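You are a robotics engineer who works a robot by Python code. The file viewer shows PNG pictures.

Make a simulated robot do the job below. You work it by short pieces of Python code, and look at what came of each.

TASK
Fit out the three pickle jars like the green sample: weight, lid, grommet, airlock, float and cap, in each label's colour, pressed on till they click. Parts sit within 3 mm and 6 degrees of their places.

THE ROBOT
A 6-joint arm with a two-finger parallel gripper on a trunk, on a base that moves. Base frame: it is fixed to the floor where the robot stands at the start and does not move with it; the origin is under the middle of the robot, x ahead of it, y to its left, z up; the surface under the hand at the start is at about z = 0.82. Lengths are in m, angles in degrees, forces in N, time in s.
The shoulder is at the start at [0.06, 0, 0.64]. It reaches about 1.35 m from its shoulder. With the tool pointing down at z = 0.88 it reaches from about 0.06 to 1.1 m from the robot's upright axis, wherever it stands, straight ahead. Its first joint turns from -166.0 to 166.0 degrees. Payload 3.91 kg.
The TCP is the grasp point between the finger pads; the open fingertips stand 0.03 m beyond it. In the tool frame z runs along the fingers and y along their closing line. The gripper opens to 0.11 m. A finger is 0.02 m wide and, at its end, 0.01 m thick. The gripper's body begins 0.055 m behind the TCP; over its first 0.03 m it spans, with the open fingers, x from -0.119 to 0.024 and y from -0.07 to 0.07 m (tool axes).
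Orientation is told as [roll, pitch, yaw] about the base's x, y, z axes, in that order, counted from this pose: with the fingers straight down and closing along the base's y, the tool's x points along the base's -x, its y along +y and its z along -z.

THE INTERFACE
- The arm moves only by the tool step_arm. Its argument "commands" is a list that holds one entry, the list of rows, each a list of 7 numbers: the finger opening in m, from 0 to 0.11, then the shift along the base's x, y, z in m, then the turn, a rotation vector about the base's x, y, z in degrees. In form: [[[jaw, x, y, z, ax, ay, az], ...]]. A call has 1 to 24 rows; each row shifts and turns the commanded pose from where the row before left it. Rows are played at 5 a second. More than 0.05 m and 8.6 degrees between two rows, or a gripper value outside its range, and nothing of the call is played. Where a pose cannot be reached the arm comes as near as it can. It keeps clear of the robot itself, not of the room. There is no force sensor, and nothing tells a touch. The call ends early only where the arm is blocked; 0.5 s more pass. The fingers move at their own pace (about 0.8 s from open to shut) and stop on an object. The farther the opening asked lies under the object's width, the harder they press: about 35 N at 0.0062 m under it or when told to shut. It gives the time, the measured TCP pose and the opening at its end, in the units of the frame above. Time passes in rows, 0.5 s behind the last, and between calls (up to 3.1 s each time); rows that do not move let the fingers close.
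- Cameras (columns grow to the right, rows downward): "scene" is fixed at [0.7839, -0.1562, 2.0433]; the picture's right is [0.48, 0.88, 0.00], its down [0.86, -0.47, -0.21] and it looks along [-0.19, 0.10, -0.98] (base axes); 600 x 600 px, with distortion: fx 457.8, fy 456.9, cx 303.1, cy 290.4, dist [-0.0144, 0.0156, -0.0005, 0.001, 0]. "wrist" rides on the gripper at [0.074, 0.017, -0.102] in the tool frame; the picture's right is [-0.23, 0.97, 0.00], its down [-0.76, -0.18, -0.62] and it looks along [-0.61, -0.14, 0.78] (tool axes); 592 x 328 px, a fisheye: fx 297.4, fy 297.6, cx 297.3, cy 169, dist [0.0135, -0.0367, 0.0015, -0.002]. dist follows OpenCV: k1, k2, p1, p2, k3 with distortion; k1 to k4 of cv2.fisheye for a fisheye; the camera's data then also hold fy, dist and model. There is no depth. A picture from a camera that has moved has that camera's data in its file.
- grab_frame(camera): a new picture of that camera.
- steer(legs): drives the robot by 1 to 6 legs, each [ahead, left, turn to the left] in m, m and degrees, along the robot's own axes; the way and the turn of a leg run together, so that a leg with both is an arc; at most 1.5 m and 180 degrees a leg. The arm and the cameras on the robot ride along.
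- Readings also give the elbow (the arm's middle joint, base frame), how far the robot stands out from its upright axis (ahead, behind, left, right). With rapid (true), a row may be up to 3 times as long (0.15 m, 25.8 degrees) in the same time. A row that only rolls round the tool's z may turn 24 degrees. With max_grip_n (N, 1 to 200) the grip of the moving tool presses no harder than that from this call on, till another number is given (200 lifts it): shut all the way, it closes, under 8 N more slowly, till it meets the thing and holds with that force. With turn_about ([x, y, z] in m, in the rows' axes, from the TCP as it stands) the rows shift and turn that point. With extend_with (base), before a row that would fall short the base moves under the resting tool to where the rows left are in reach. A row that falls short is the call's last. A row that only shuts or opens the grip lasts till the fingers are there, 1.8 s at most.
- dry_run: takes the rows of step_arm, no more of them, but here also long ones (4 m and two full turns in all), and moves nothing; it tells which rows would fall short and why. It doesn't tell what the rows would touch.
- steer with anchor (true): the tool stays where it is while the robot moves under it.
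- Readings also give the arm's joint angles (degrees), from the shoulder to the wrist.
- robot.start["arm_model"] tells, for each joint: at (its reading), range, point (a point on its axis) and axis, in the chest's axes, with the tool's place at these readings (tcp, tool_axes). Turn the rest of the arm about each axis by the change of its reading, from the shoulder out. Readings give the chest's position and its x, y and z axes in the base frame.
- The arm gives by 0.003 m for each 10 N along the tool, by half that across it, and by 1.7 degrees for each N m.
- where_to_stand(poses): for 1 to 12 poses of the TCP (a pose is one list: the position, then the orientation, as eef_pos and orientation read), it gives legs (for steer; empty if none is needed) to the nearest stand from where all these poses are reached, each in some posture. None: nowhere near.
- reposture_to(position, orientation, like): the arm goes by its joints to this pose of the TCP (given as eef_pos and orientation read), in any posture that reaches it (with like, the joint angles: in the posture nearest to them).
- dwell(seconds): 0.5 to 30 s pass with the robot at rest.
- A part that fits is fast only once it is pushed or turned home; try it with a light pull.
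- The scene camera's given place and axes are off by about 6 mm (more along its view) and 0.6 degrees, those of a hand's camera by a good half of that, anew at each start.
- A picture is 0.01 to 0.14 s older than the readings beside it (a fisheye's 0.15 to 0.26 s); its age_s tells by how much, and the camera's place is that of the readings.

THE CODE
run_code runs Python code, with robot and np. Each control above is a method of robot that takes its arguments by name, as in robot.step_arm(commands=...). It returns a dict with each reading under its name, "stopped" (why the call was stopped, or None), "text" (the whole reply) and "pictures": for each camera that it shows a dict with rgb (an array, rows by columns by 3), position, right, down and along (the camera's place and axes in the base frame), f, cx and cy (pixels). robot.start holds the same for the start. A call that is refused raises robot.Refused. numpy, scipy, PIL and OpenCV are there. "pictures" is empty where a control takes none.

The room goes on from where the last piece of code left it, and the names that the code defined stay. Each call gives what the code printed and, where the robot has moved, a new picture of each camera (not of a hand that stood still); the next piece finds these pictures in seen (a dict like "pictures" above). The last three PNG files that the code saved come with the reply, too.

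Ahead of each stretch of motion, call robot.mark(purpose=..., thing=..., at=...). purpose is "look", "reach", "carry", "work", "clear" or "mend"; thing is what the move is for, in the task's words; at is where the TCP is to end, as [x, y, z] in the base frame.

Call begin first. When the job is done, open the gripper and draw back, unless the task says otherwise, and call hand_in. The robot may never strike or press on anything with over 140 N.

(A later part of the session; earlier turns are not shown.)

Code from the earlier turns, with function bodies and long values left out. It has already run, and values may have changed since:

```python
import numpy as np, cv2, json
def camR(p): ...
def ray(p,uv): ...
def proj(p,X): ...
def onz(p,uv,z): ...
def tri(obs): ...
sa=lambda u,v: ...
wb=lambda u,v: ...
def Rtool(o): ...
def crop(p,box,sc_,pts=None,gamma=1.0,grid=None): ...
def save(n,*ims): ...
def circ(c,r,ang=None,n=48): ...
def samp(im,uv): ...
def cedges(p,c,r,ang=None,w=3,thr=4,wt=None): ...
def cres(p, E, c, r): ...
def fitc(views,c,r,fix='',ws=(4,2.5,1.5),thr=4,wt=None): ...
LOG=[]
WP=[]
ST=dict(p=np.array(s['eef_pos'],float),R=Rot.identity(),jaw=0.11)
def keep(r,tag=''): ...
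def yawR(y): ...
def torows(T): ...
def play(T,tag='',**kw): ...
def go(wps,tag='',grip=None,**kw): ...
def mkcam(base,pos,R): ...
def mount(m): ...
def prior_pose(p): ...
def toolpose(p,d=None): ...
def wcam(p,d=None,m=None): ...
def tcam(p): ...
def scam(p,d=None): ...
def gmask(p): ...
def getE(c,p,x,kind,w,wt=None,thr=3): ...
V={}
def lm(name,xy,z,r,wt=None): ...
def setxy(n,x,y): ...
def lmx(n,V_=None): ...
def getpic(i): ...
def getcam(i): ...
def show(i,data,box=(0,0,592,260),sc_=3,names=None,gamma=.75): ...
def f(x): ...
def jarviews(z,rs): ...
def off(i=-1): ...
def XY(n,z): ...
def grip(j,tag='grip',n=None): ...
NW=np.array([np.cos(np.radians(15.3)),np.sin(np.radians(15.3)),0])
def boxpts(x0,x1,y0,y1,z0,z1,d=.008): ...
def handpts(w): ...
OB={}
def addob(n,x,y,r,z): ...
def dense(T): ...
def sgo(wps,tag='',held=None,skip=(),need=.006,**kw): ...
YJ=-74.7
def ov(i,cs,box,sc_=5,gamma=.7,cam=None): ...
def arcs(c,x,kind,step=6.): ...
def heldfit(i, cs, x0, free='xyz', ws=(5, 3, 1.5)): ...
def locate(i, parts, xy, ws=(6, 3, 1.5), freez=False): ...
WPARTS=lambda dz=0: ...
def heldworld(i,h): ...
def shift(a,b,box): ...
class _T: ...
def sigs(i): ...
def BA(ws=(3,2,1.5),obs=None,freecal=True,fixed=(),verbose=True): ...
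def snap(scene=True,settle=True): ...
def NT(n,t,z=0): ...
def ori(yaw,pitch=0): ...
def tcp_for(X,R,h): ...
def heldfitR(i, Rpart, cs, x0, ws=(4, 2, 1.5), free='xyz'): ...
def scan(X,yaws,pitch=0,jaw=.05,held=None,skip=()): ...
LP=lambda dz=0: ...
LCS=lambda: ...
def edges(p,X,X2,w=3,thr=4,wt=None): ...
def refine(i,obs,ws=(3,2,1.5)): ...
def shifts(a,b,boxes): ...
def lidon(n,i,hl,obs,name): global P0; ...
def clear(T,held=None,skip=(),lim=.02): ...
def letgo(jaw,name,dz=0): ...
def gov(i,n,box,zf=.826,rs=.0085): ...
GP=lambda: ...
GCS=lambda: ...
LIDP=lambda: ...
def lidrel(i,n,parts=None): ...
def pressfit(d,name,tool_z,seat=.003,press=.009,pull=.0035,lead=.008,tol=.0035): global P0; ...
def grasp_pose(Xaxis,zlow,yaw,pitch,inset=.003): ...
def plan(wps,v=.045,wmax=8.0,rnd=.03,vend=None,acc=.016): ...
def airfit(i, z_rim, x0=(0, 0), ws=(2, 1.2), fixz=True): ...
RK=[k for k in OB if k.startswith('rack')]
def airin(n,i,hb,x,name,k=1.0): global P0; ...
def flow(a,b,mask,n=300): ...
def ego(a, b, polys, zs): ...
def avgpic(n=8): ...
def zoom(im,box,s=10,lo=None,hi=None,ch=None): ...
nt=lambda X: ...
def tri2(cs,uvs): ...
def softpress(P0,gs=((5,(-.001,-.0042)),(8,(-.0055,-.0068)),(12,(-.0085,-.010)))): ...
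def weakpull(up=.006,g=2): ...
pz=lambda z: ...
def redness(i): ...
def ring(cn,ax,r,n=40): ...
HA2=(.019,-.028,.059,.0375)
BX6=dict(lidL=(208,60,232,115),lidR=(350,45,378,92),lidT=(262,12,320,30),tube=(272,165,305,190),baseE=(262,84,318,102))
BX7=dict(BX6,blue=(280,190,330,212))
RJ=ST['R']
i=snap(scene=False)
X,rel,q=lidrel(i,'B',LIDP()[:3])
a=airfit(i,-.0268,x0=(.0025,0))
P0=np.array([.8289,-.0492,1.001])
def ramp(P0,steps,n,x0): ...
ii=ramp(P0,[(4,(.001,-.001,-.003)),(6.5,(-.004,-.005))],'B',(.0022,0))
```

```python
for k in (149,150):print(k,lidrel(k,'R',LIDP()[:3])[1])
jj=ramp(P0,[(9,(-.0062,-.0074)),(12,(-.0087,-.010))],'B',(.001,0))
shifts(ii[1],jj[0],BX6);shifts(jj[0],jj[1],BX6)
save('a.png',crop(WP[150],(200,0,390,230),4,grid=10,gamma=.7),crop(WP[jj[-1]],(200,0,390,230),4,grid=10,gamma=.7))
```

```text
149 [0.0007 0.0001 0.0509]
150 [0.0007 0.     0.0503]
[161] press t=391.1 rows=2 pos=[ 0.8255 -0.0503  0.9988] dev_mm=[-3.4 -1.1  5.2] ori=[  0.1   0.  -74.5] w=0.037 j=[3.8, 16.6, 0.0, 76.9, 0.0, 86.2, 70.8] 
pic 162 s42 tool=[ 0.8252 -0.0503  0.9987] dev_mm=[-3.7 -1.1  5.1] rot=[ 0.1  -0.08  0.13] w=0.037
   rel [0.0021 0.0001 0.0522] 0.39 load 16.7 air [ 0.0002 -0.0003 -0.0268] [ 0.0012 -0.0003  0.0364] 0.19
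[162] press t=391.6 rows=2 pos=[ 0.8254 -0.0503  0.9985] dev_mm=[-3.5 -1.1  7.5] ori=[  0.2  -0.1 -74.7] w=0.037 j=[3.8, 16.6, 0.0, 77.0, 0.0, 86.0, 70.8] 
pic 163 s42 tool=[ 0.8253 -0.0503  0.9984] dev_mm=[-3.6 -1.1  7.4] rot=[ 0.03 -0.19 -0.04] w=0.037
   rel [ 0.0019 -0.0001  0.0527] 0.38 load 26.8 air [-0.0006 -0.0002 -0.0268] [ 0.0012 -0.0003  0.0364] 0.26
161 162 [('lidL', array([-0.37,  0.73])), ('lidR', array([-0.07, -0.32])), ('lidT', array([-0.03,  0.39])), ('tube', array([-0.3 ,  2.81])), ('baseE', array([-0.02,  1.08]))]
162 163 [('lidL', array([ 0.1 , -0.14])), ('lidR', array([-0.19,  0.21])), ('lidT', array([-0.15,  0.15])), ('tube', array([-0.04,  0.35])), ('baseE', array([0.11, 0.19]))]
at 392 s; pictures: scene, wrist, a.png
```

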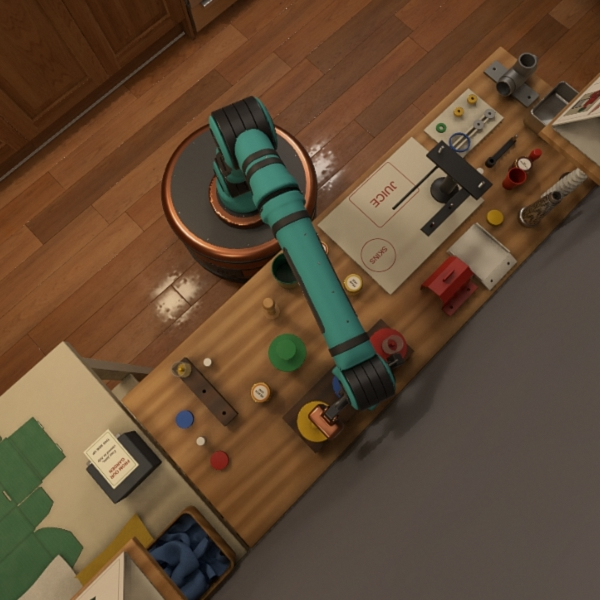

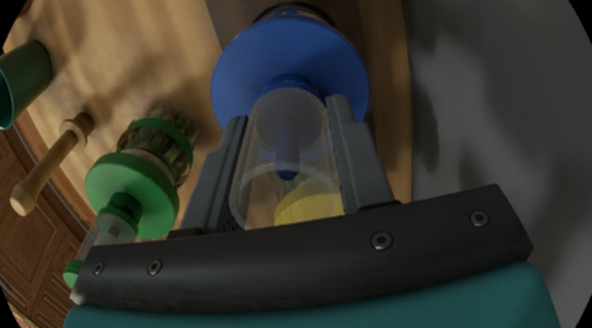

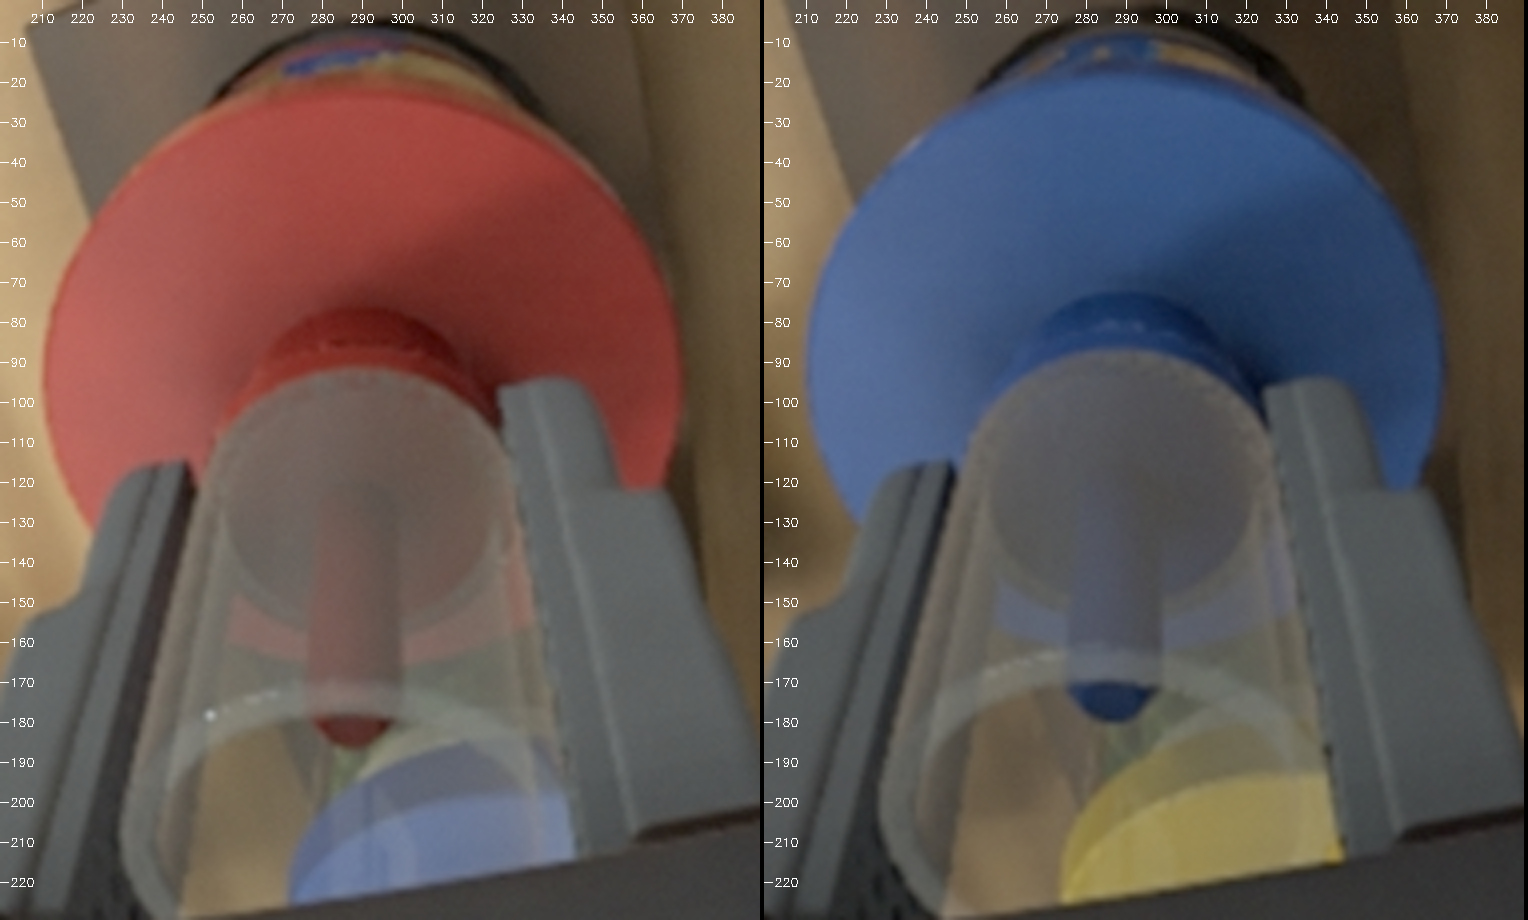

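```python
def lighttest(P0,n,z=.9975,pull=.0013):
    play([(ST['p'].copy(),RJ,.045)],'open')
    Q=np.r_[P0[:2],z]
    play([(Q,RJ,.045)],'up');i0=snap(scene=False,settle=False)
    play([(Q,RJ,0.)],'lightgrip',max_grip_n=1);i1=snap(scene=False)
    play([(Q+[0,0,pull*.6],RJ,0.),(Q+[0,0,pull],RJ,0.)],'pull');i2=snap(scene=False)
    for k in(i0,i1,i2):print(k,lidrel(k,n,LIDP()[:3])[1])
    shifts(i0,i1,BX6);shifts(i1,i2,BX6)
    return i0,i1,i2
kk=lighttest(P0,'B')
print('red ref');shifts(151,152,BX6);shifts(152,153,BX6);shifts(153,154,BX6);shifts(154,155,BX6)
save('a.png',crop(WP[151],(200,0,390,230),4,grid=10,gamma=.7),crop(WP[kk[0]],(200,0,390,230),4,grid=10,gamma=.7))
```

```text
[163] open t=392.5 rows=1 pos=[ 0.8258 -0.0519  0.9909] dev_mm=[-3.1 -2.7 -0.1] ori=[  0.1   0.  -74.7] w=0.0451 j=[3.9, 16.5, 0.0, 77.8, 0.1, 85.3, 70.8] 
[163] up t=393.0 rows=1 pos=[ 0.8258 -0.051   0.9961] dev_mm=[-3.1 -1.8 -1.4] ori=[  0.2   0.  -74.7] w=0.0451 j=[3.8, 16.5, 0.0, 77.2, 0.0, 85.9, 70.8] 
pic 164 s42 tool=[ 0.8259 -0.051   0.9968] dev_mm=[-3.  -1.8 -0.7] rot=[ 0.07 -0.21  0.02] w=0.0451
[164] lightgrip t=394.7 rows=1 pos=[ 0.8257 -0.0513  0.9965] dev_mm=[-3.2 -2.1 -1. ] ori=[ -0.1   0.1 -74.7] w=0.0374 j=[3.8, 16.6, 0.0, 77.0, 0.0, 86.2, 70.9] 
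pic 165 s42 tool=[ 0.8261 -0.0511  0.9972] dev_mm=[-2.8 -1.9 -0.3] rot=[-0.02  0.13 -0.03] w=0.0374
[165] pull t=395.7 rows=2 pos=[ 0.8258 -0.0512  0.9965] dev_mm=[-3.1 -2.  -2.3] ori=[ -0.2   0.1 -74.7] w=0.0374 j=[3.8, 16.6, 0.0, 77.0, 0.0, 86.3, 70.9] 
pic 166 s42 tool=[ 0.8262 -0.051   0.9972] dev_mm=[-2.7 -1.8 -1.6] rot=[ 0.03  0.16 -0.03] w=0.0374
164 [ 0.0041 -0.0007  0.0496]
165 [0.0027 0.0001 0.0501]
166 [0.0027 0.0001 0.0499]
164 165 [('lidL', array([ 3.6, -6.3])), ('lidR', array([0.92, 0.27])), ('lidT', array([ 1.21, -1.14])), ('tube', None), ('baseE', array([ 1.47, -3.27]))]
165 166 [('lidL', array([-0.05,  0.16])), ('lidR', array([-0.07, -0.07])), ('lidT', array([0.03, 0.15])), ('tube', array([-0.05, -0.04])), ('baseE', array([-0.19,  0.09]))]
red ref
151 152 [('lidL', array([ 0.26, -0.33])), ('lidR', array([0.77, 1.14])), ('lidT', array([0.78, 0.1 ])), ('tube', array([-0.4 , -0.26])), ('baseE', array([ 0.16, -0.09]))]
152 153 [('lidL', array([0.1 , 0.02])), ('lidR', array([-0.03, -0.49])), ('lidT', array([ 0.03, -0.1 ])), ('tube', array([-0.17, -0.05])), ('baseE', array([ 0.05, -0.06]))]
153 154 [('lidL', array([ 0.1 , -0.11])), ('lidR', array([0.01, 0.05])), ('lidT', array([0.26, 0.05])), ('tube', array([-0.24,  0.08])), ('baseE', array([ 0.01, -0.02]))]
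154 155 [('lidL', array([ 0.81, -1.58])), ('lidR', array([-0.15, -0.01])), ('lidT', array([ 0.39, -0.74])), ('tube', array([ 0.67, -5.71])), ('baseE', array([-0.16, -2.64]))]
at 396 s; pictures: scene, wrist, a.png
```

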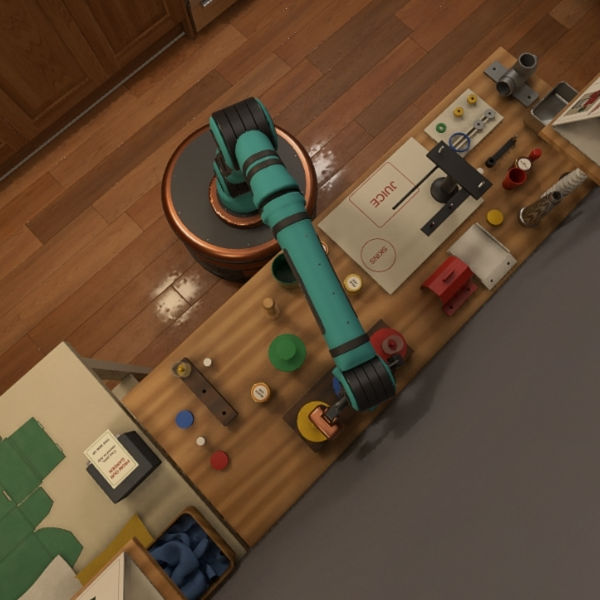

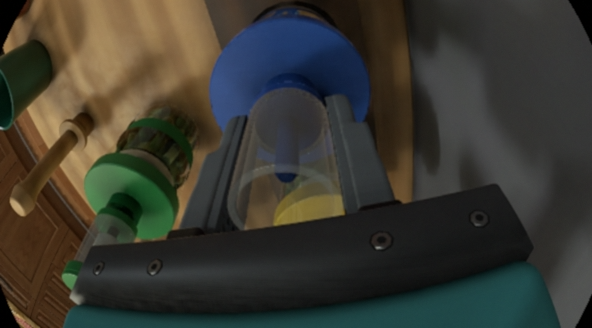

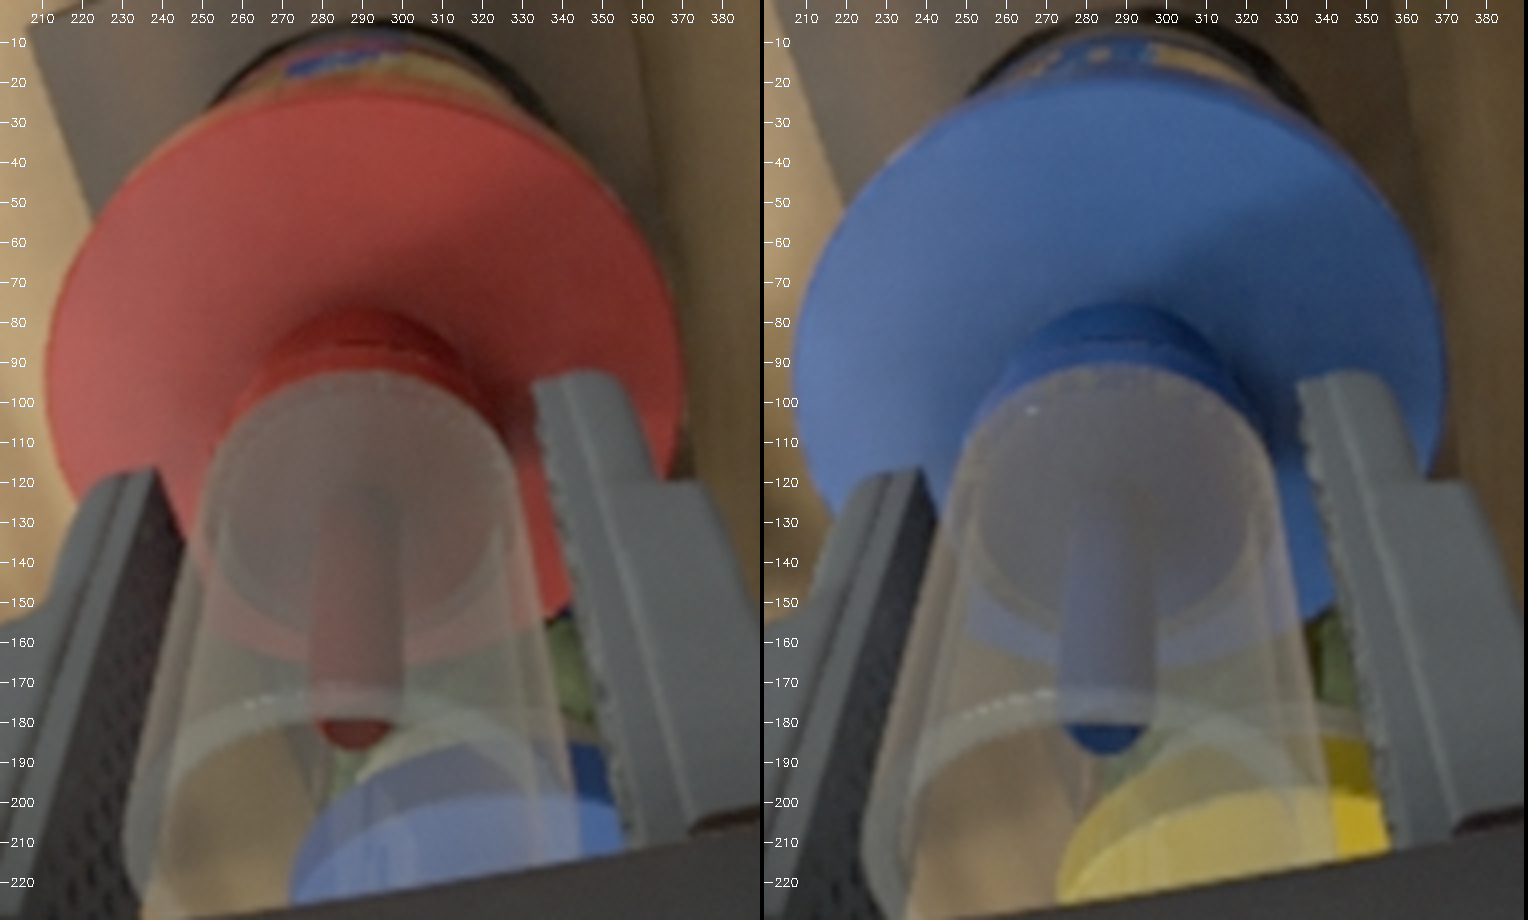

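```python
GY_=np.array([.5931,-.3954,.8826])
pB=ST['p'].copy()
robot.mark(purpose='clear',thing='blue airlock',at=(pB+[0,0,.06]).tolist())
play([(pB,RJ,.05)],'open')
i=snap(scene=False,settle=False);shifts(166,i,BX6)
wps=[(pB+[0,0,.068],YJ,.052),(NT(.66,-.42,1.06),YJ,.052),(GY_+[0,0,.095],YJ,.05),(GY_,YJ,.048)]
T=plan(wps,vend=.005)
ob=OB.pop('aY',None)
print(len(T),clear(dense(T),None,RK),ob)
```

```text
[166] open t=396.9 rows=1 pos=[ 0.8265 -0.0509  0.9983] dev_mm=[-2.4 -1.7 -0.5] ori=[ -0.2   0.1 -74.7] w=0.0506 j=[3.8, 16.7, 0.0, 76.7, 0.0, 86.6, 70.9] 
pic 167 s42 tool=[ 0.8266 -0.0508  0.9989] dev_mm=[-2.3 -1.6  0.1] rot=[ 0.05  0.21 -0.05] w=0.0506
166 167 [('lidL', array([0.39, 1.95])), ('lidR', array([-0.9 , -0.72])), ('lidT', array([0.29, 0.28])), ('tube', array([-0.02, -3.6 ])), ('baseE', array([-0.32, -1.17]))]
16 {('fingers', 'jBc'): (0.012, 0)} (np.float64(0.5910228127894963), np.float64(-0.3969504800073837), 0.019, 0.909)
at 397 s; pictures: scene, wrist
```

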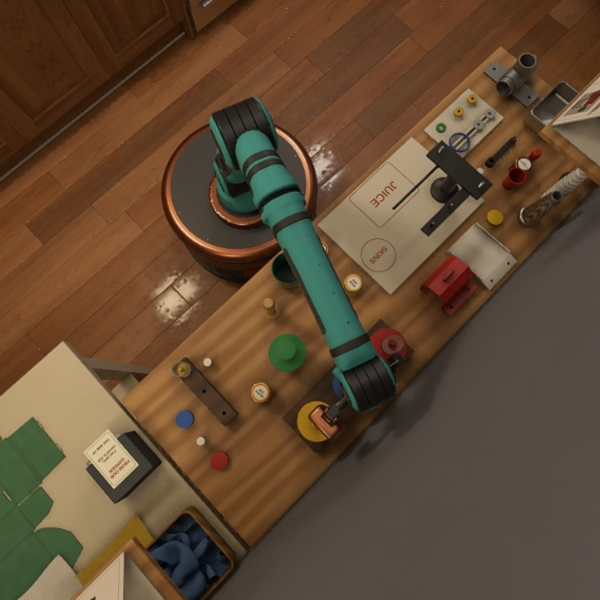

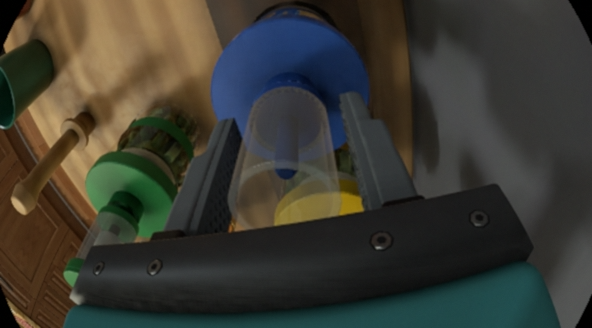

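```python
V['LB.x'],V['LB.y']=.8257,-.0488
addob('aBj',.8257,-.0488,.019,1.030)
wps=[(pB+[0,0,.082],YJ,.052),(NT(.66,-.42,1.06),YJ,.052),(GY_+[0,0,.10],YJ,.05),(GY_,YJ,.048)]
T=plan(wps,vend=.005)
OB['aY']=ob
print(len(T),clear(dense(T),None,RK))
OB.pop('aY')
robot.mark(purpose='reach',thing='yellow airlock',at=GY_.tolist())
play(T,'reach aY')
i=snap()
a=airfit(i,-.0268,x0=(.0005,0));print(a[0],a[1],a[3])
save('a.png',crop(WP[144],(225,60,355,230),5,grid=10,gamma=.7),crop(WP[i],(225,60,355,230),5,grid=10,gamma=.7))
```

```text
17 {('fingers', 'jBc'): (0.0117, 0), ('fingers', 'aBj'): (0.0031, 0), ('fingers', 'aY'): (0.0026, 32)}
[167] reach aY t=401.3 rows=17 pos=[ 0.5903 -0.3975  0.8819] dev_mm=[-2.8 -2.1 -0.7] ori=[  0.2   0.2 -74.6] w=0.0485 j=[37.0, 7.7, 0.0, 100.9, 0.3, 71.0, 37.5] 
pic 168 s43 tool=[ 0.5904 -0.3972  0.8824] dev_mm=[-2.7 -1.8 -0.2] rot=[ 0.16 -0.21  0.05] w=0.0485
[-0.0002  0.0008 -0.0268] [-0.0001  0.001   0.0364] 0.31
at 402 s; pictures: scene, wrist, a.png
```

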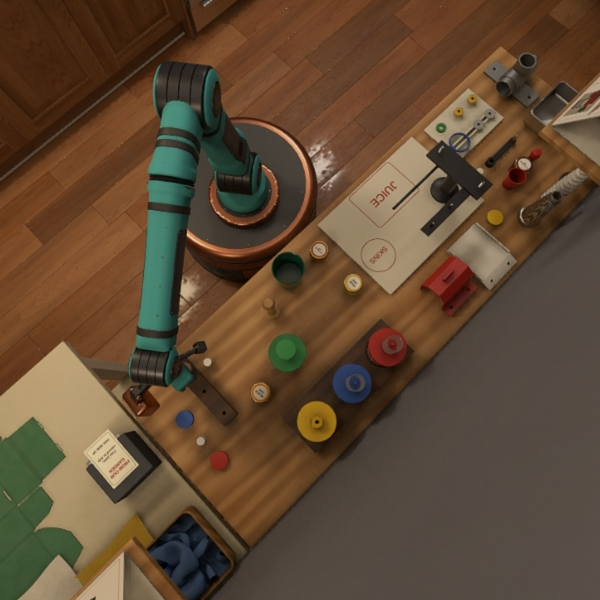

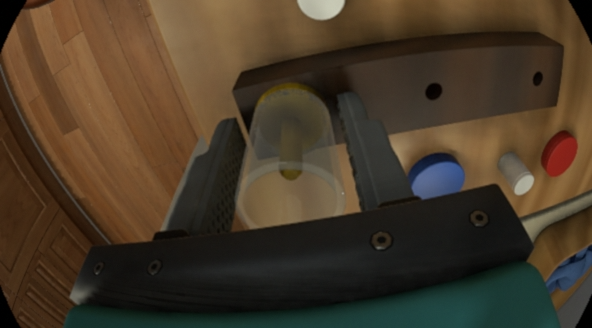

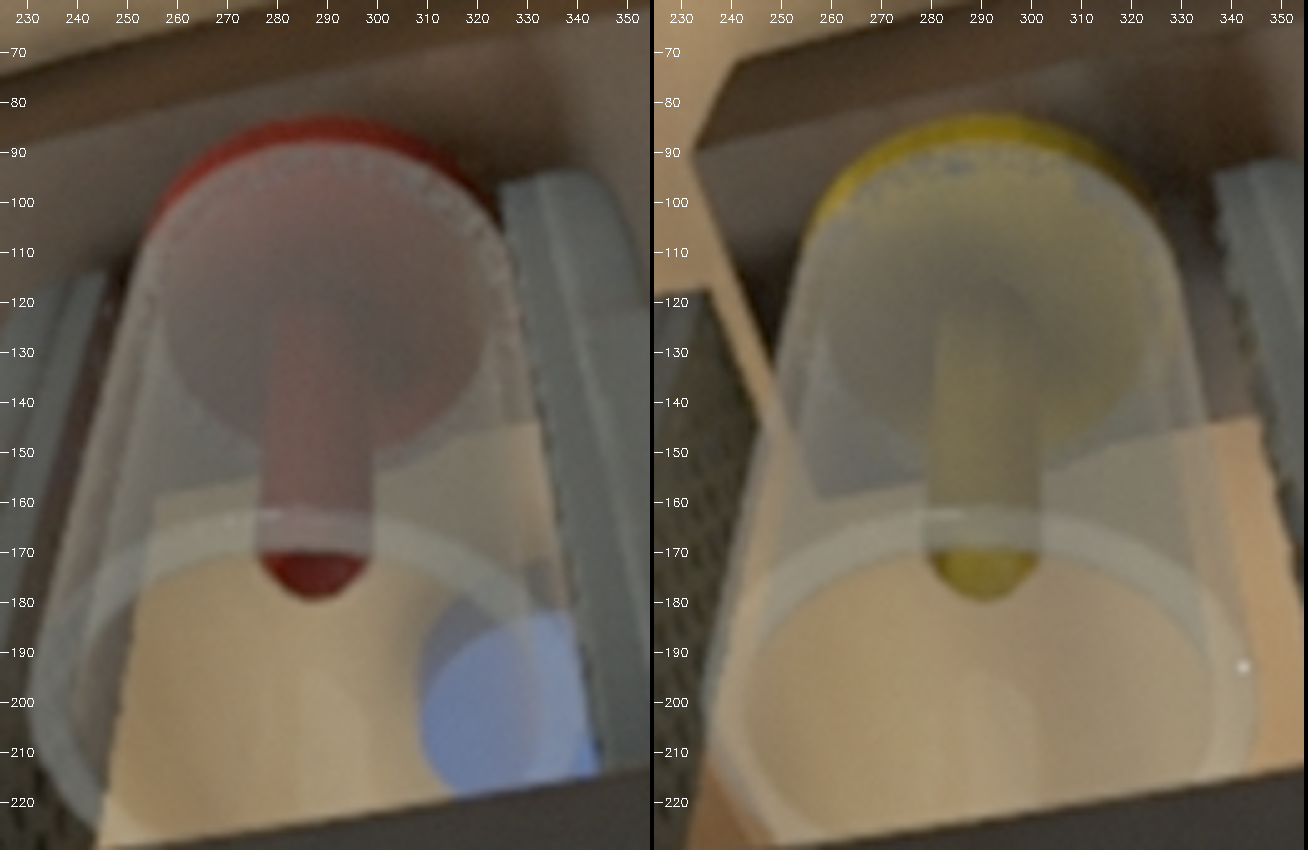

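```python
GY2=GY_+np.r_[.001*NW[:2],0]
play([(GY2,RJ,.042),(GY2,RJ,0.)],'grip aY',max_grip_n=8)
i0=snap(scene=False)
H=np.r_[XY('LY',0)[:2]+[.0025,.001],1.0272]
wps=[(GY2+[0,0,.10],YJ,0),(NT(.60,-.47,1.04),YJ,0),(H+[0,0,.03],YJ,0),(H,YJ,0)]
T=plan(wps,vend=.004,acc=.010)
print(len(T),clear(dense(T),HA2,RK),LOG[-1]['w'])
if .036<LOG[-1]['w']<.039:
    robot.mark(purpose='carry',thing='yellow airlock',at=H.tolist())
    play(T,'carry aY')
    i=snap()
    print(lidrel(i,'Y',LIDP()[:3]))
    for k in(i0,i):
        a=airfit(k,-.0268);print(a[0],a[1],a[3])
    shifts(i0,i,BX6)
    save('a.png',crop(WP[145],(200,0,390,230),4,grid=10,gamma=.7),crop(WP[i],(200,0,390,230),4,grid=10,gamma=.7))
```

```text
[168] grip aY t=403.1 rows=2 pos=[ 0.5909 -0.3975  0.8813] dev_mm=[-3.2 -2.4 -1.3] ori=[  0.1   0.3 -74.6] w=0.0369 j=[36.9, 7.9, 0.0, 100.7, 0.3, 71.3, 37.6] 
pic 169 s43 tool=[ 0.5915 -0.3977  0.8824] dev_mm=[-2.6 -2.5 -0.2] rot=[ 0.31 -0.04  0.03] w=0.0369
16 {('held', 'jYc'): (0.0012, 31)} 0.0369
[169] carry aY t=407.2 rows=16 pos=[ 0.861  -0.1639  1.028 ] dev_mm=[-1.1 -2.   0.8] ori=[ -0.1   0.1 -74.6] w=0.0369 j=[11.6, 22.1, 0.0, 65.8, 0.0, 91.9, 63.0] 
pic 170 s44 tool=[ 0.8611 -0.1633  1.0283] dev_mm=[-1.  -1.3  1.1] rot=[0.1  0.12 0.04] w=0.0369
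(array([ 0.8607, -0.1628,  0.9481]), array([ 0.0004, -0.0002,  0.0802]), 0.15)
[-0.0008  0.0001 -0.0268] [-0.0009 -0.0001  0.0364] 0.37
[-0.0006 -0.0003 -0.0268] [-0.0011 -0.      0.0364] 0.34
169 170 [('lidL', array([-27.18,   3.17])), ('lidR', array([ 8.5 , 14.18])), ('lidT', None), ('tube', array([0.46, 0.11])), ('baseE', array([ -5.31, -10.87]))]
at 408 s; pictures: scene, wrist, a.png
```

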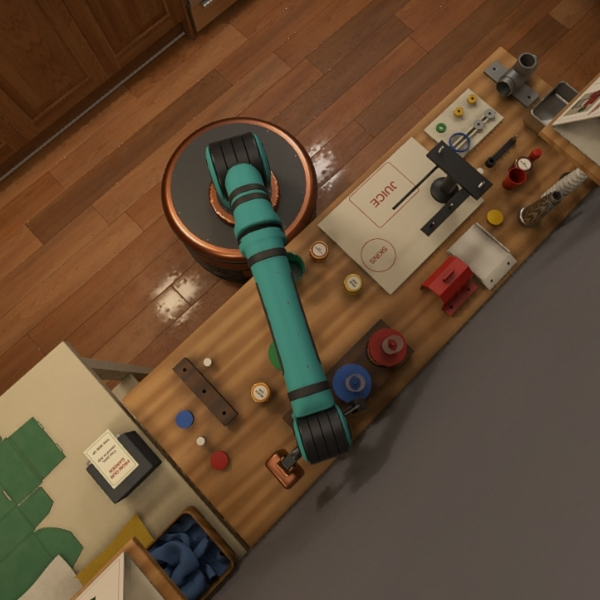

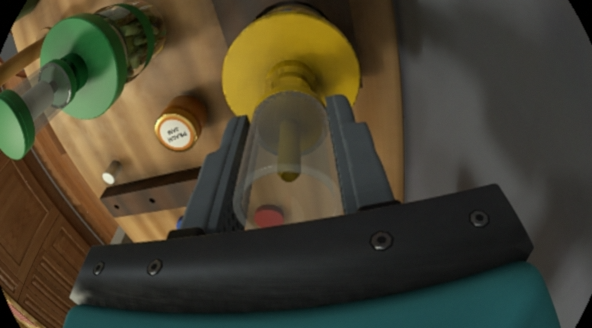

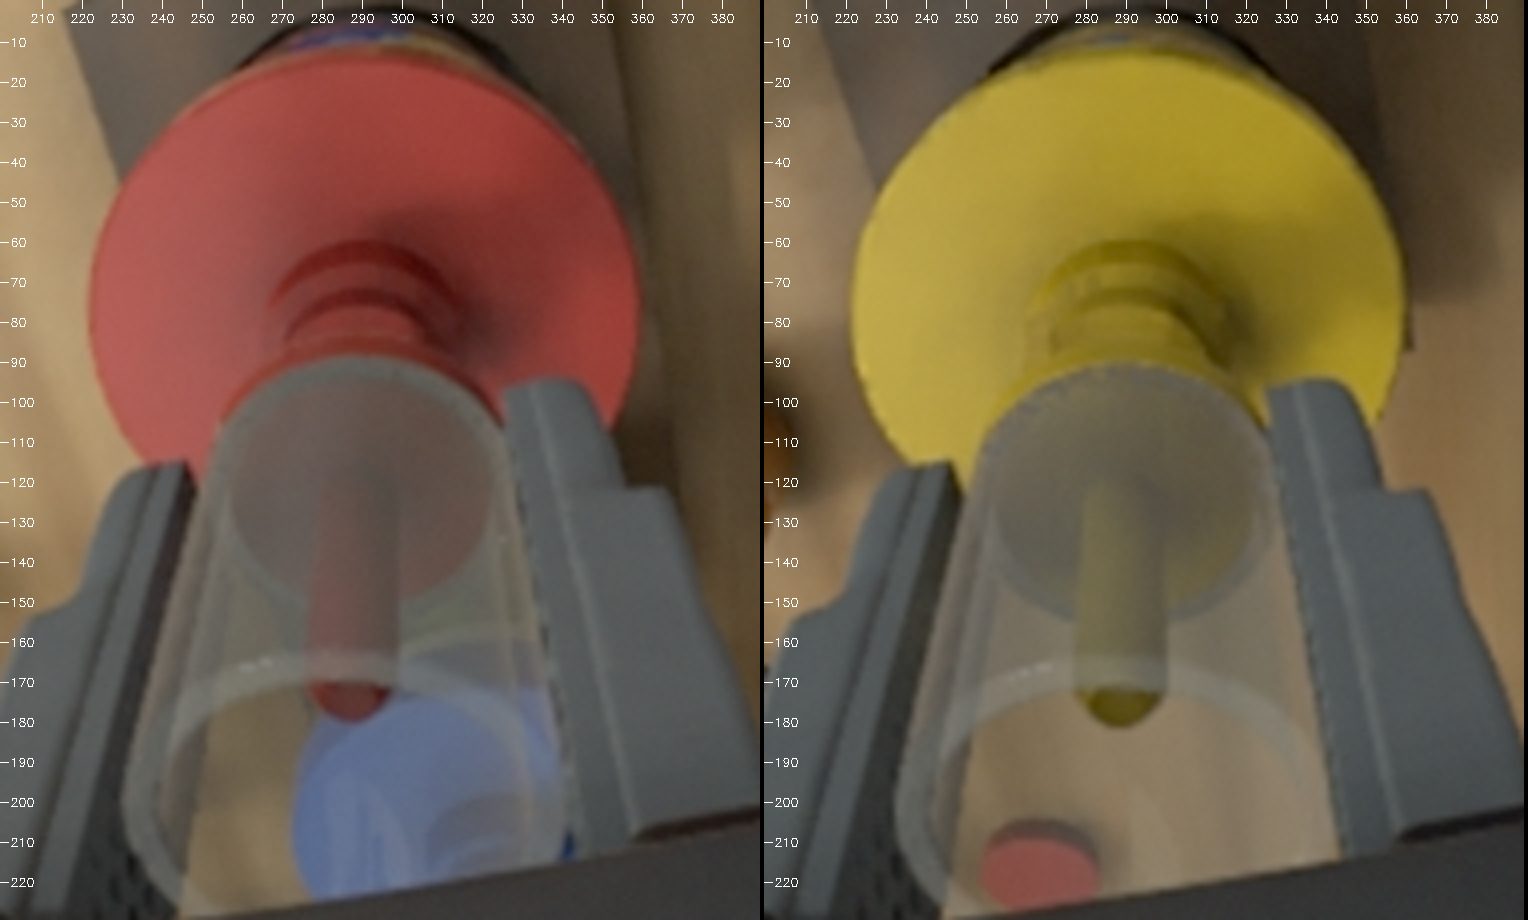

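```python
P0=np.r_[H[:2]+[.0001,.0013],1.0015]
robot.mark(purpose='carry',thing='yellow airlock',at=P0.tolist())
play([(P0+[0,0,dz],RJ,0.) for dz in (.0252,.023,.0208)],'enter aY')
i=snap(scene=False)
X,rel,q=lidrel(i,'Y',LIDP()[:3]);print(X,rel,q,'load',(rel[2]-ST['p'][2]+.9464)/.0003)
a=airfit(i,-.0268,x0=(-.001,0));print(a[0],a[1],a[3])
shifts(170,i,BX6)
```

```text
[170] enter aY t=408.8 rows=3 pos=[ 0.8608 -0.1618  1.0232] dev_mm=[-1.4 -1.2  0.9] ori=[ -0.1   0.1 -74.6] w=0.0369 j=[11.5, 22.0, 0.0, 66.5, 0.0, 91.3, 63.1] 
pic 171 s44 tool=[ 0.8605 -0.1616  1.0227] dev_mm=[-1.7 -1.   0.4] rot=[0.09 0.12 0.06] w=0.0369
[ 0.8604 -0.1628  0.9477] [-0.0012 -0.0003  0.075 ] 0.16 load -2.9868611594167467
[-0.0009 -0.0003 -0.0268] [-0.0012 -0.0001  0.0364] 0.29
170 171 [('lidL', array([-1.2 ,  4.52])), ('lidR', array([1.06, 4.07])), ('lidT', array([-0.21,  4.09])), ('tube', array([ 0.02, -0.02])), ('baseE', array([-1.09,  1.45]))]
at 409 s; pictures: scene, wrist
```

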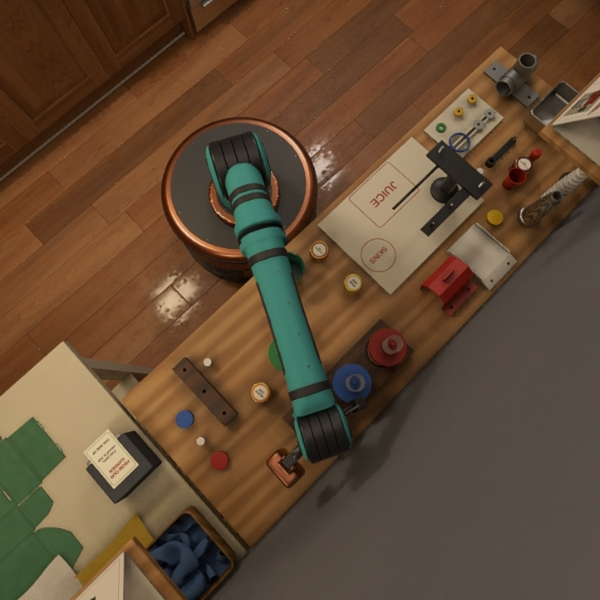

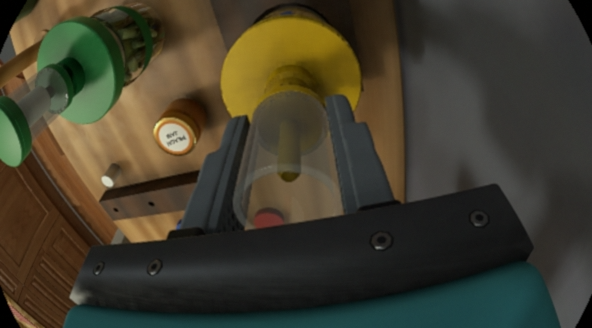

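```python
P0=P0+[0,-.0002,0]
play([(P0+[0,0,dz],RJ,0.) for dz in (.017,.012,.007,.0035)],'enter aY',max_grip_n=4)
i=snap(scene=False)
X,rel,q=lidrel(i,'Y',LIDP()[:3]);print(X,rel,q,'load',(rel[2]-ST['p'][2]+.9464)/.0003)
a=airfit(i,-.0268,x0=(-.001,0));print(a[0],a[1],a[3])
shifts(171,i,BX6)
save('a.png',crop(WP[146],(200,0,390,230),4,grid=10,gamma=.7),crop(WP[i],(200,0,390,230),4,grid=10,gamma=.7))
```

```text
[171] enter aY t=410.6 rows=4 pos=[ 0.8598 -0.1624  1.0061] dev_mm=[-2.4 -1.6  1.1] ori=[ -0.1   0.1 -74.6] w=0.0376 j=[11.5, 21.8, 0.0, 68.6, 0.1, 89.4, 63.1] 
pic 172 s44 tool=[ 0.8607 -0.1626  1.0063] dev_mm=[-1.5 -1.8  1.3] rot=[0.07 0.2  0.07] w=0.0376
[ 0.8605 -0.1633  0.9482] [-0.0007 -0.0003  0.0581] 0.22 load -1.7400365100554243
[-0.0008 -0.0004 -0.0268] [-0.0011 -0.      0.0364] 0.29
171 172 [('lidL', array([-6.68,  8.86])), ('lidR', array([4.67, 5.78])), ('lidT', array([-0.86,  4.25])), ('tube', array([-0.01,  0.03])), ('baseE', array([-0.34, -0.27]))]
at 411 s; pictures: scene, wrist, a.png
```

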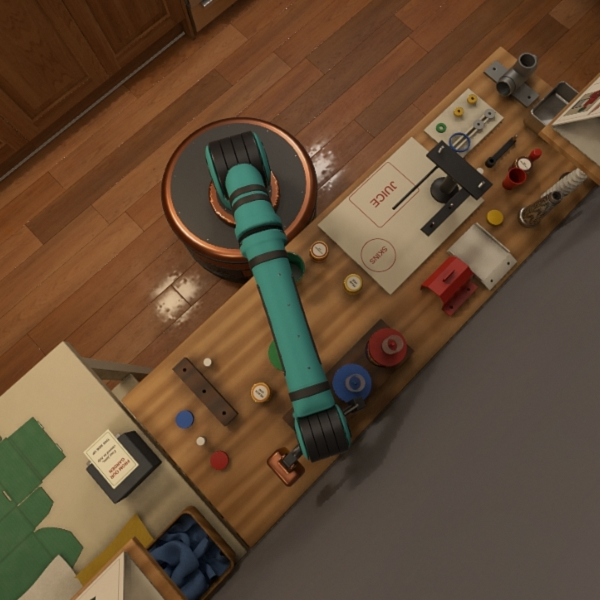

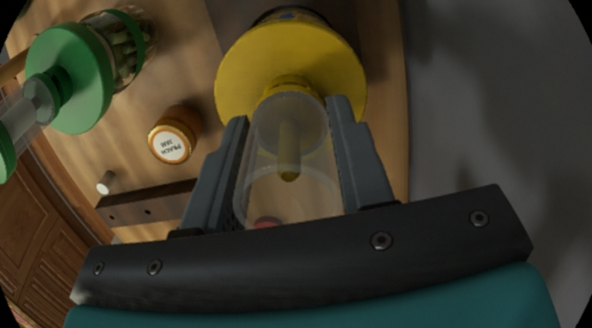

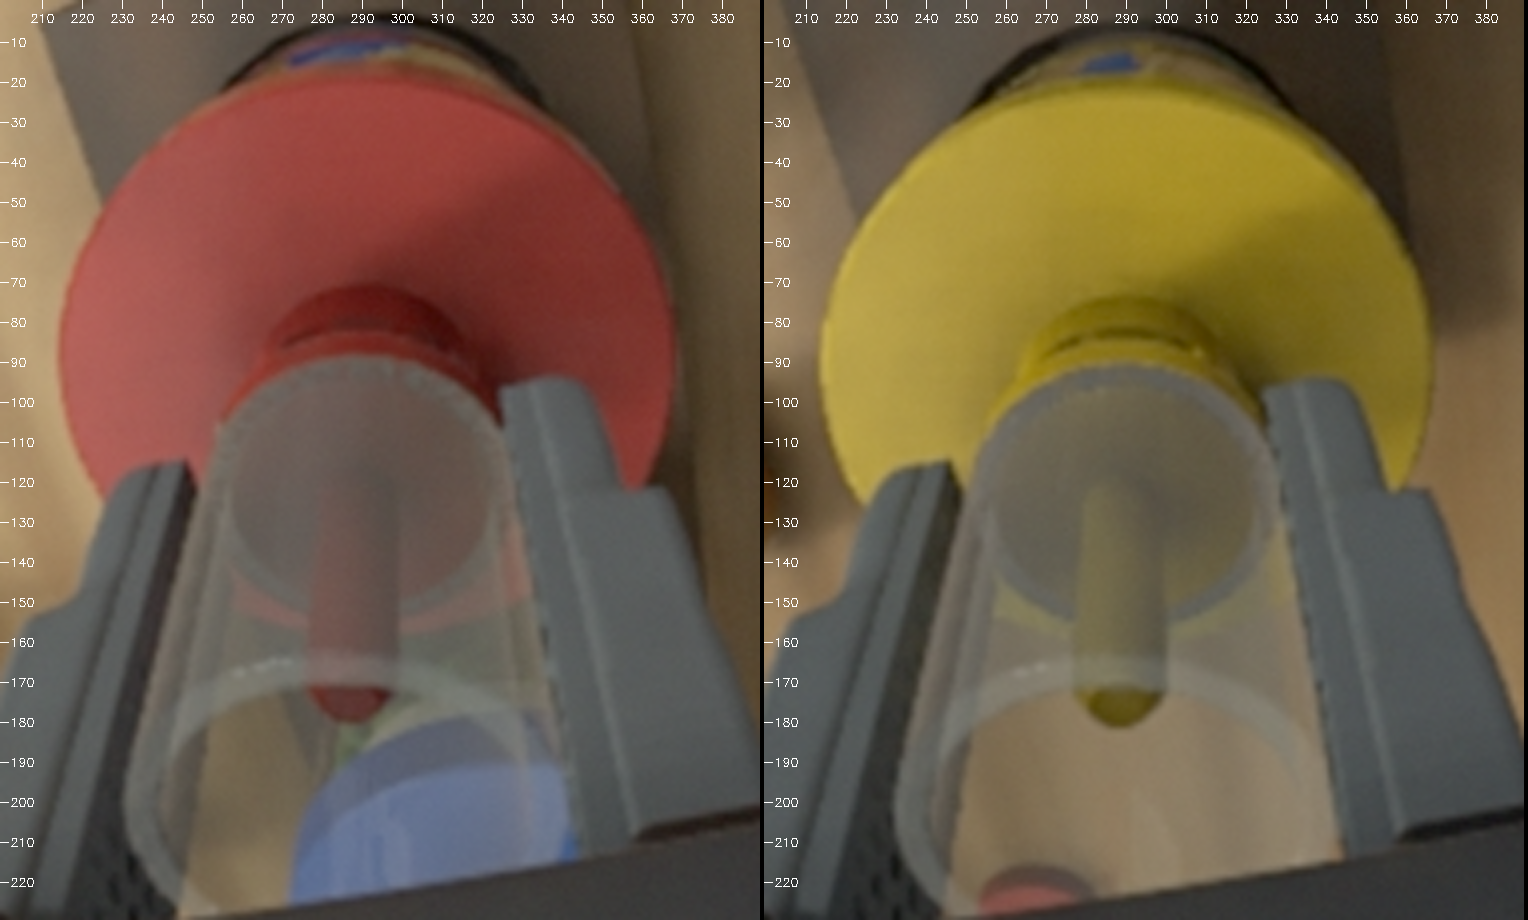

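```python
P0=np.r_[P0[:2]+[-.0001,0],1.001]
robot.mark(purpose='work',thing='yellow airlock',at=(P0+[0,0,-.01]).tolist())
jj=ramp(P0,[(4,(.001,-.001,-.003)),(6.5,(-.004,-.005)),(9,(-.0062,-.0074)),(12,(-.0087,-.010))],'Y',(-.001,0))
for a,b in zip([172]+jj[:-1],jj):shifts(a,b,BX6)
save('a.png',crop(WP[150],(200,0,390,230),4,grid=10,gamma=.7),crop(WP[jj[-1]],(200,0,390,230),4,grid=10,gamma=.7))
```

```text
[172] press t=412.0 rows=3 pos=[ 0.8601 -0.1633  1.0005] dev_mm=[-2.  -2.5  2.5] ori=[  0.    0.1 -74.6] w=0.0375 j=[11.6, 21.8, 0.0, 69.2, 0.0, 88.8, 63.1] 
pic 173 s44 tool=[ 0.8595 -0.1631  1.0015] dev_mm=[-2.6 -2.2  3.5] rot=[0.09 0.09 0.09] w=0.0375
   rel [-0.0005 -0.0003  0.0546] 0.23 load 10.0 air [-0.0009 -0.0001 -0.0268] [-0.0011 -0.      0.0364] 0.39
[173] press t=412.6 rows=2 pos=[ 0.8597 -0.1625  0.9984] dev_mm=[-2.4 -1.7  2.4] ori=[ -0.1   0.  -74.6] w=0.038 j=[11.5, 21.9, 0.0, 69.2, 0.0, 88.8, 63.1] 
pic 174 s44 tool=[ 0.8595 -0.1626  0.9994] dev_mm=[-2.6 -1.8  3.4] rot=[-0.01  0.1   0.08] w=0.038
   rel [-0.0003  0.0004  0.053 ] 0.28 load 11.3 air [-0.0012 -0.0005 -0.0268] [-0.0014  0.0003  0.0364] 0.36
[174] press t=413.2 rows=2 pos=[ 0.8596 -0.1624  0.9979] dev_mm=[-2.5 -1.6  4.3] ori=[ -0.1   0.  -74.6] w=0.0371 j=[11.5, 21.9, 0.0, 69.3, 0.0, 88.7, 63.1] 
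pic 175 s44 tool=[ 0.8594 -0.1626  0.999 ] dev_mm=[-2.6 -1.7  5.4] rot=[-0.01  0.08  0.08] w=0.0371
   rel [-0.0005  0.0003  0.052 ] 0.24 load 16.1 air [-0.0029  0.0002 -0.0268] [-0.0015 -0.0001  0.0364] 0.25
[175] press t=413.9 rows=2 pos=[ 0.8594 -0.1642  0.9973] dev_mm=[-2.7 -3.4  6.3] ori=[  0.1  -0.1 -74.6] w=0.0372 j=[11.5, 21.8, 0.0, 69.5, -0.1, 88.4, 63.1] 
pic 176 s44 tool=[ 0.859  -0.1634  0.9976] dev_mm=[-3.1 -2.6  6.6] rot=[-0.07 -0.06  0.06] w=0.0372
   rel [-0.0006  0.0002  0.0517] 0.22 load 23.6 air [-0.0009  0.0002 -0.0268] [-0.002  -0.0001  0.0364] 0.33
172 173 [('lidL', array([-1.86,  2.27])), ('lidR', array([0.65, 0.71])), ('lidT', array([-0.3 ,  0.68])), ('tube', array([ 0.07, -0.06])), ('baseE', array([0.34, 0.08]))]
173 174 [('lidL', array([0.37, 0.76])), ('lidR', array([ 1.14, -0.63])), ('lidT', array([ 0.47, -0.05])), ('tube', array([-0.04,  1.02])), ('baseE', array([0.53, 0.35]))]
174 175 [('lidL', array([-0.33,  0.48])), ('lidR', array([0.03, 0.4 ])), ('lidT', array([0.03, 0.55])), ('tube', array([-0.33,  2.08])), ('baseE', array([-0.28,  1.21]))]
175 176 [('lidL', array([-0.37,  0.48])), ('lidR', array([-0.12,  0.16])), ('lidT', array([-0.8 ,  0.22])), ('tube', array([0.23, 1.5 ])), ('baseE', array([-0.47,  0.49]))]
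at 414 s; pictures: scene, wrist, a.png
```

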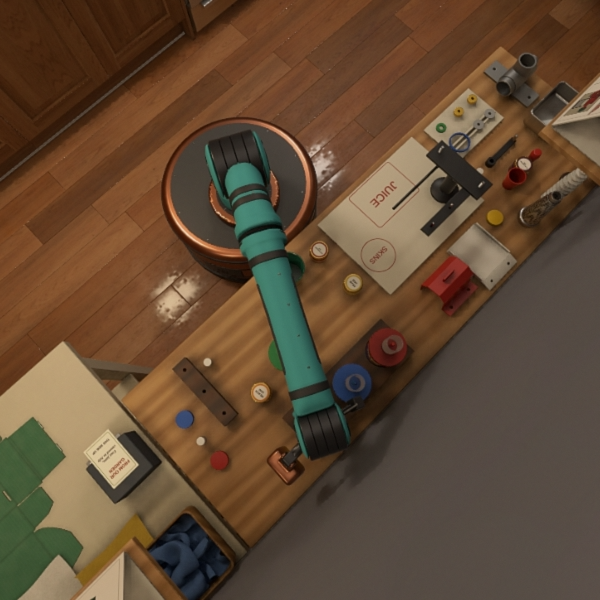

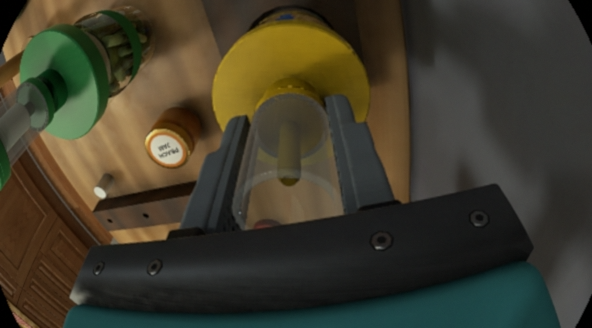

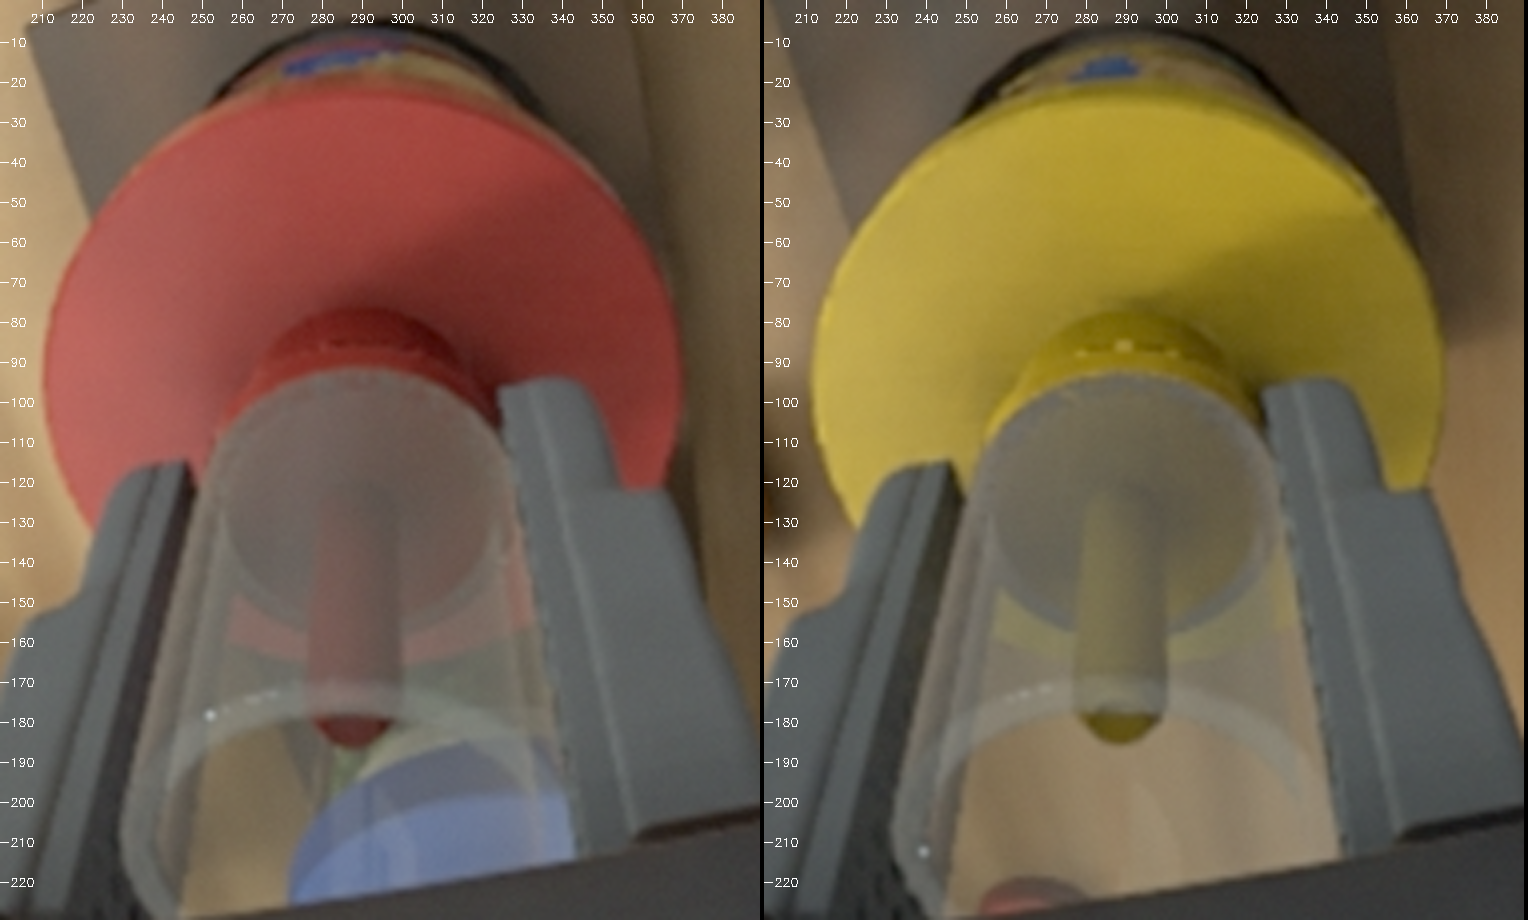

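```python
kk=lighttest(P0,'Y',pull=.0014)
```

```text
[176] open t=414.8 rows=1 pos=[ 0.8595 -0.1625  0.9898] dev_mm=[-2.6 -1.7 -1.2] ori=[ -0.1   0.  -74.7] w=0.0448 j=[11.5, 21.7, 0.0, 70.3, 0.0, 87.8, 63.1] 
[176] up t=415.5 rows=1 pos=[ 0.8602 -0.1639  0.9971] dev_mm=[-1.9 -3.1 -0.4] ori=[ -0.1   0.  -74.7] w=0.0448 j=[11.6, 21.8, 0.0, 69.5, 0.0, 88.5, 63.1] 
pic 177 s44 tool=[ 0.86   -0.1631  0.9973] dev_mm=[-2.1 -2.2 -0.2] rot=[ 0.08  0.12 -0.  ] w=0.0448
[177] lightgrip t=416.2 rows=1 pos=[ 0.8604 -0.1641  0.9976] dev_mm=[-1.7 -3.3  0.1] ori=[ -0.3   0.2 -74.6] w=0.0379 j=[11.6, 21.9, 0.0, 69.3, 0.0, 88.8, 63.1] 
pic 178 s44 tool=[ 0.8604 -0.1637  0.9975] dev_mm=[-1.7 -2.8 -0. ] rot=[0.14 0.34 0.06] w=0.0377
[178] pull t=417.5 rows=2 pos=[ 0.8605 -0.1643  0.9983] dev_mm=[-1.6 -3.5 -0.6] ori=[ -0.3   0.2 -74.6] w=0.038 j=[11.5, 21.9, 0.0, 69.2, 0.0, 88.9, 63.1] 
pic 179 s44 tool=[ 0.8597 -0.1628  0.9986] dev_mm=[-2.4 -1.9 -0.3] rot=[0.14 0.21 0.08] w=0.038
177 [-0.0004  0.0002  0.0487]
178 [-0.0001  0.0002  0.0506]
179 [-0.0008  0.0002  0.0515]
177 178 [('lidL', array([ 0.8 , -1.47])), ('lidR', array([-0.53, -1.1 ])), ('lidT', array([ 0.51, -0.79])), ('tube', array([-0.57, -5.2 ])), ('baseE', array([-0.74, -3.25]))]
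178 179 [('lidL', array([0.82, 0.78])), ('lidR', array([-0.13,  0.55])), ('lidT', array([0.11, 0.96])), ('tube', array([ 1.04, -0.4 ])), ('baseE', array([0.48, 0.61]))]
at 418 s; pictures: scene, wrist
```

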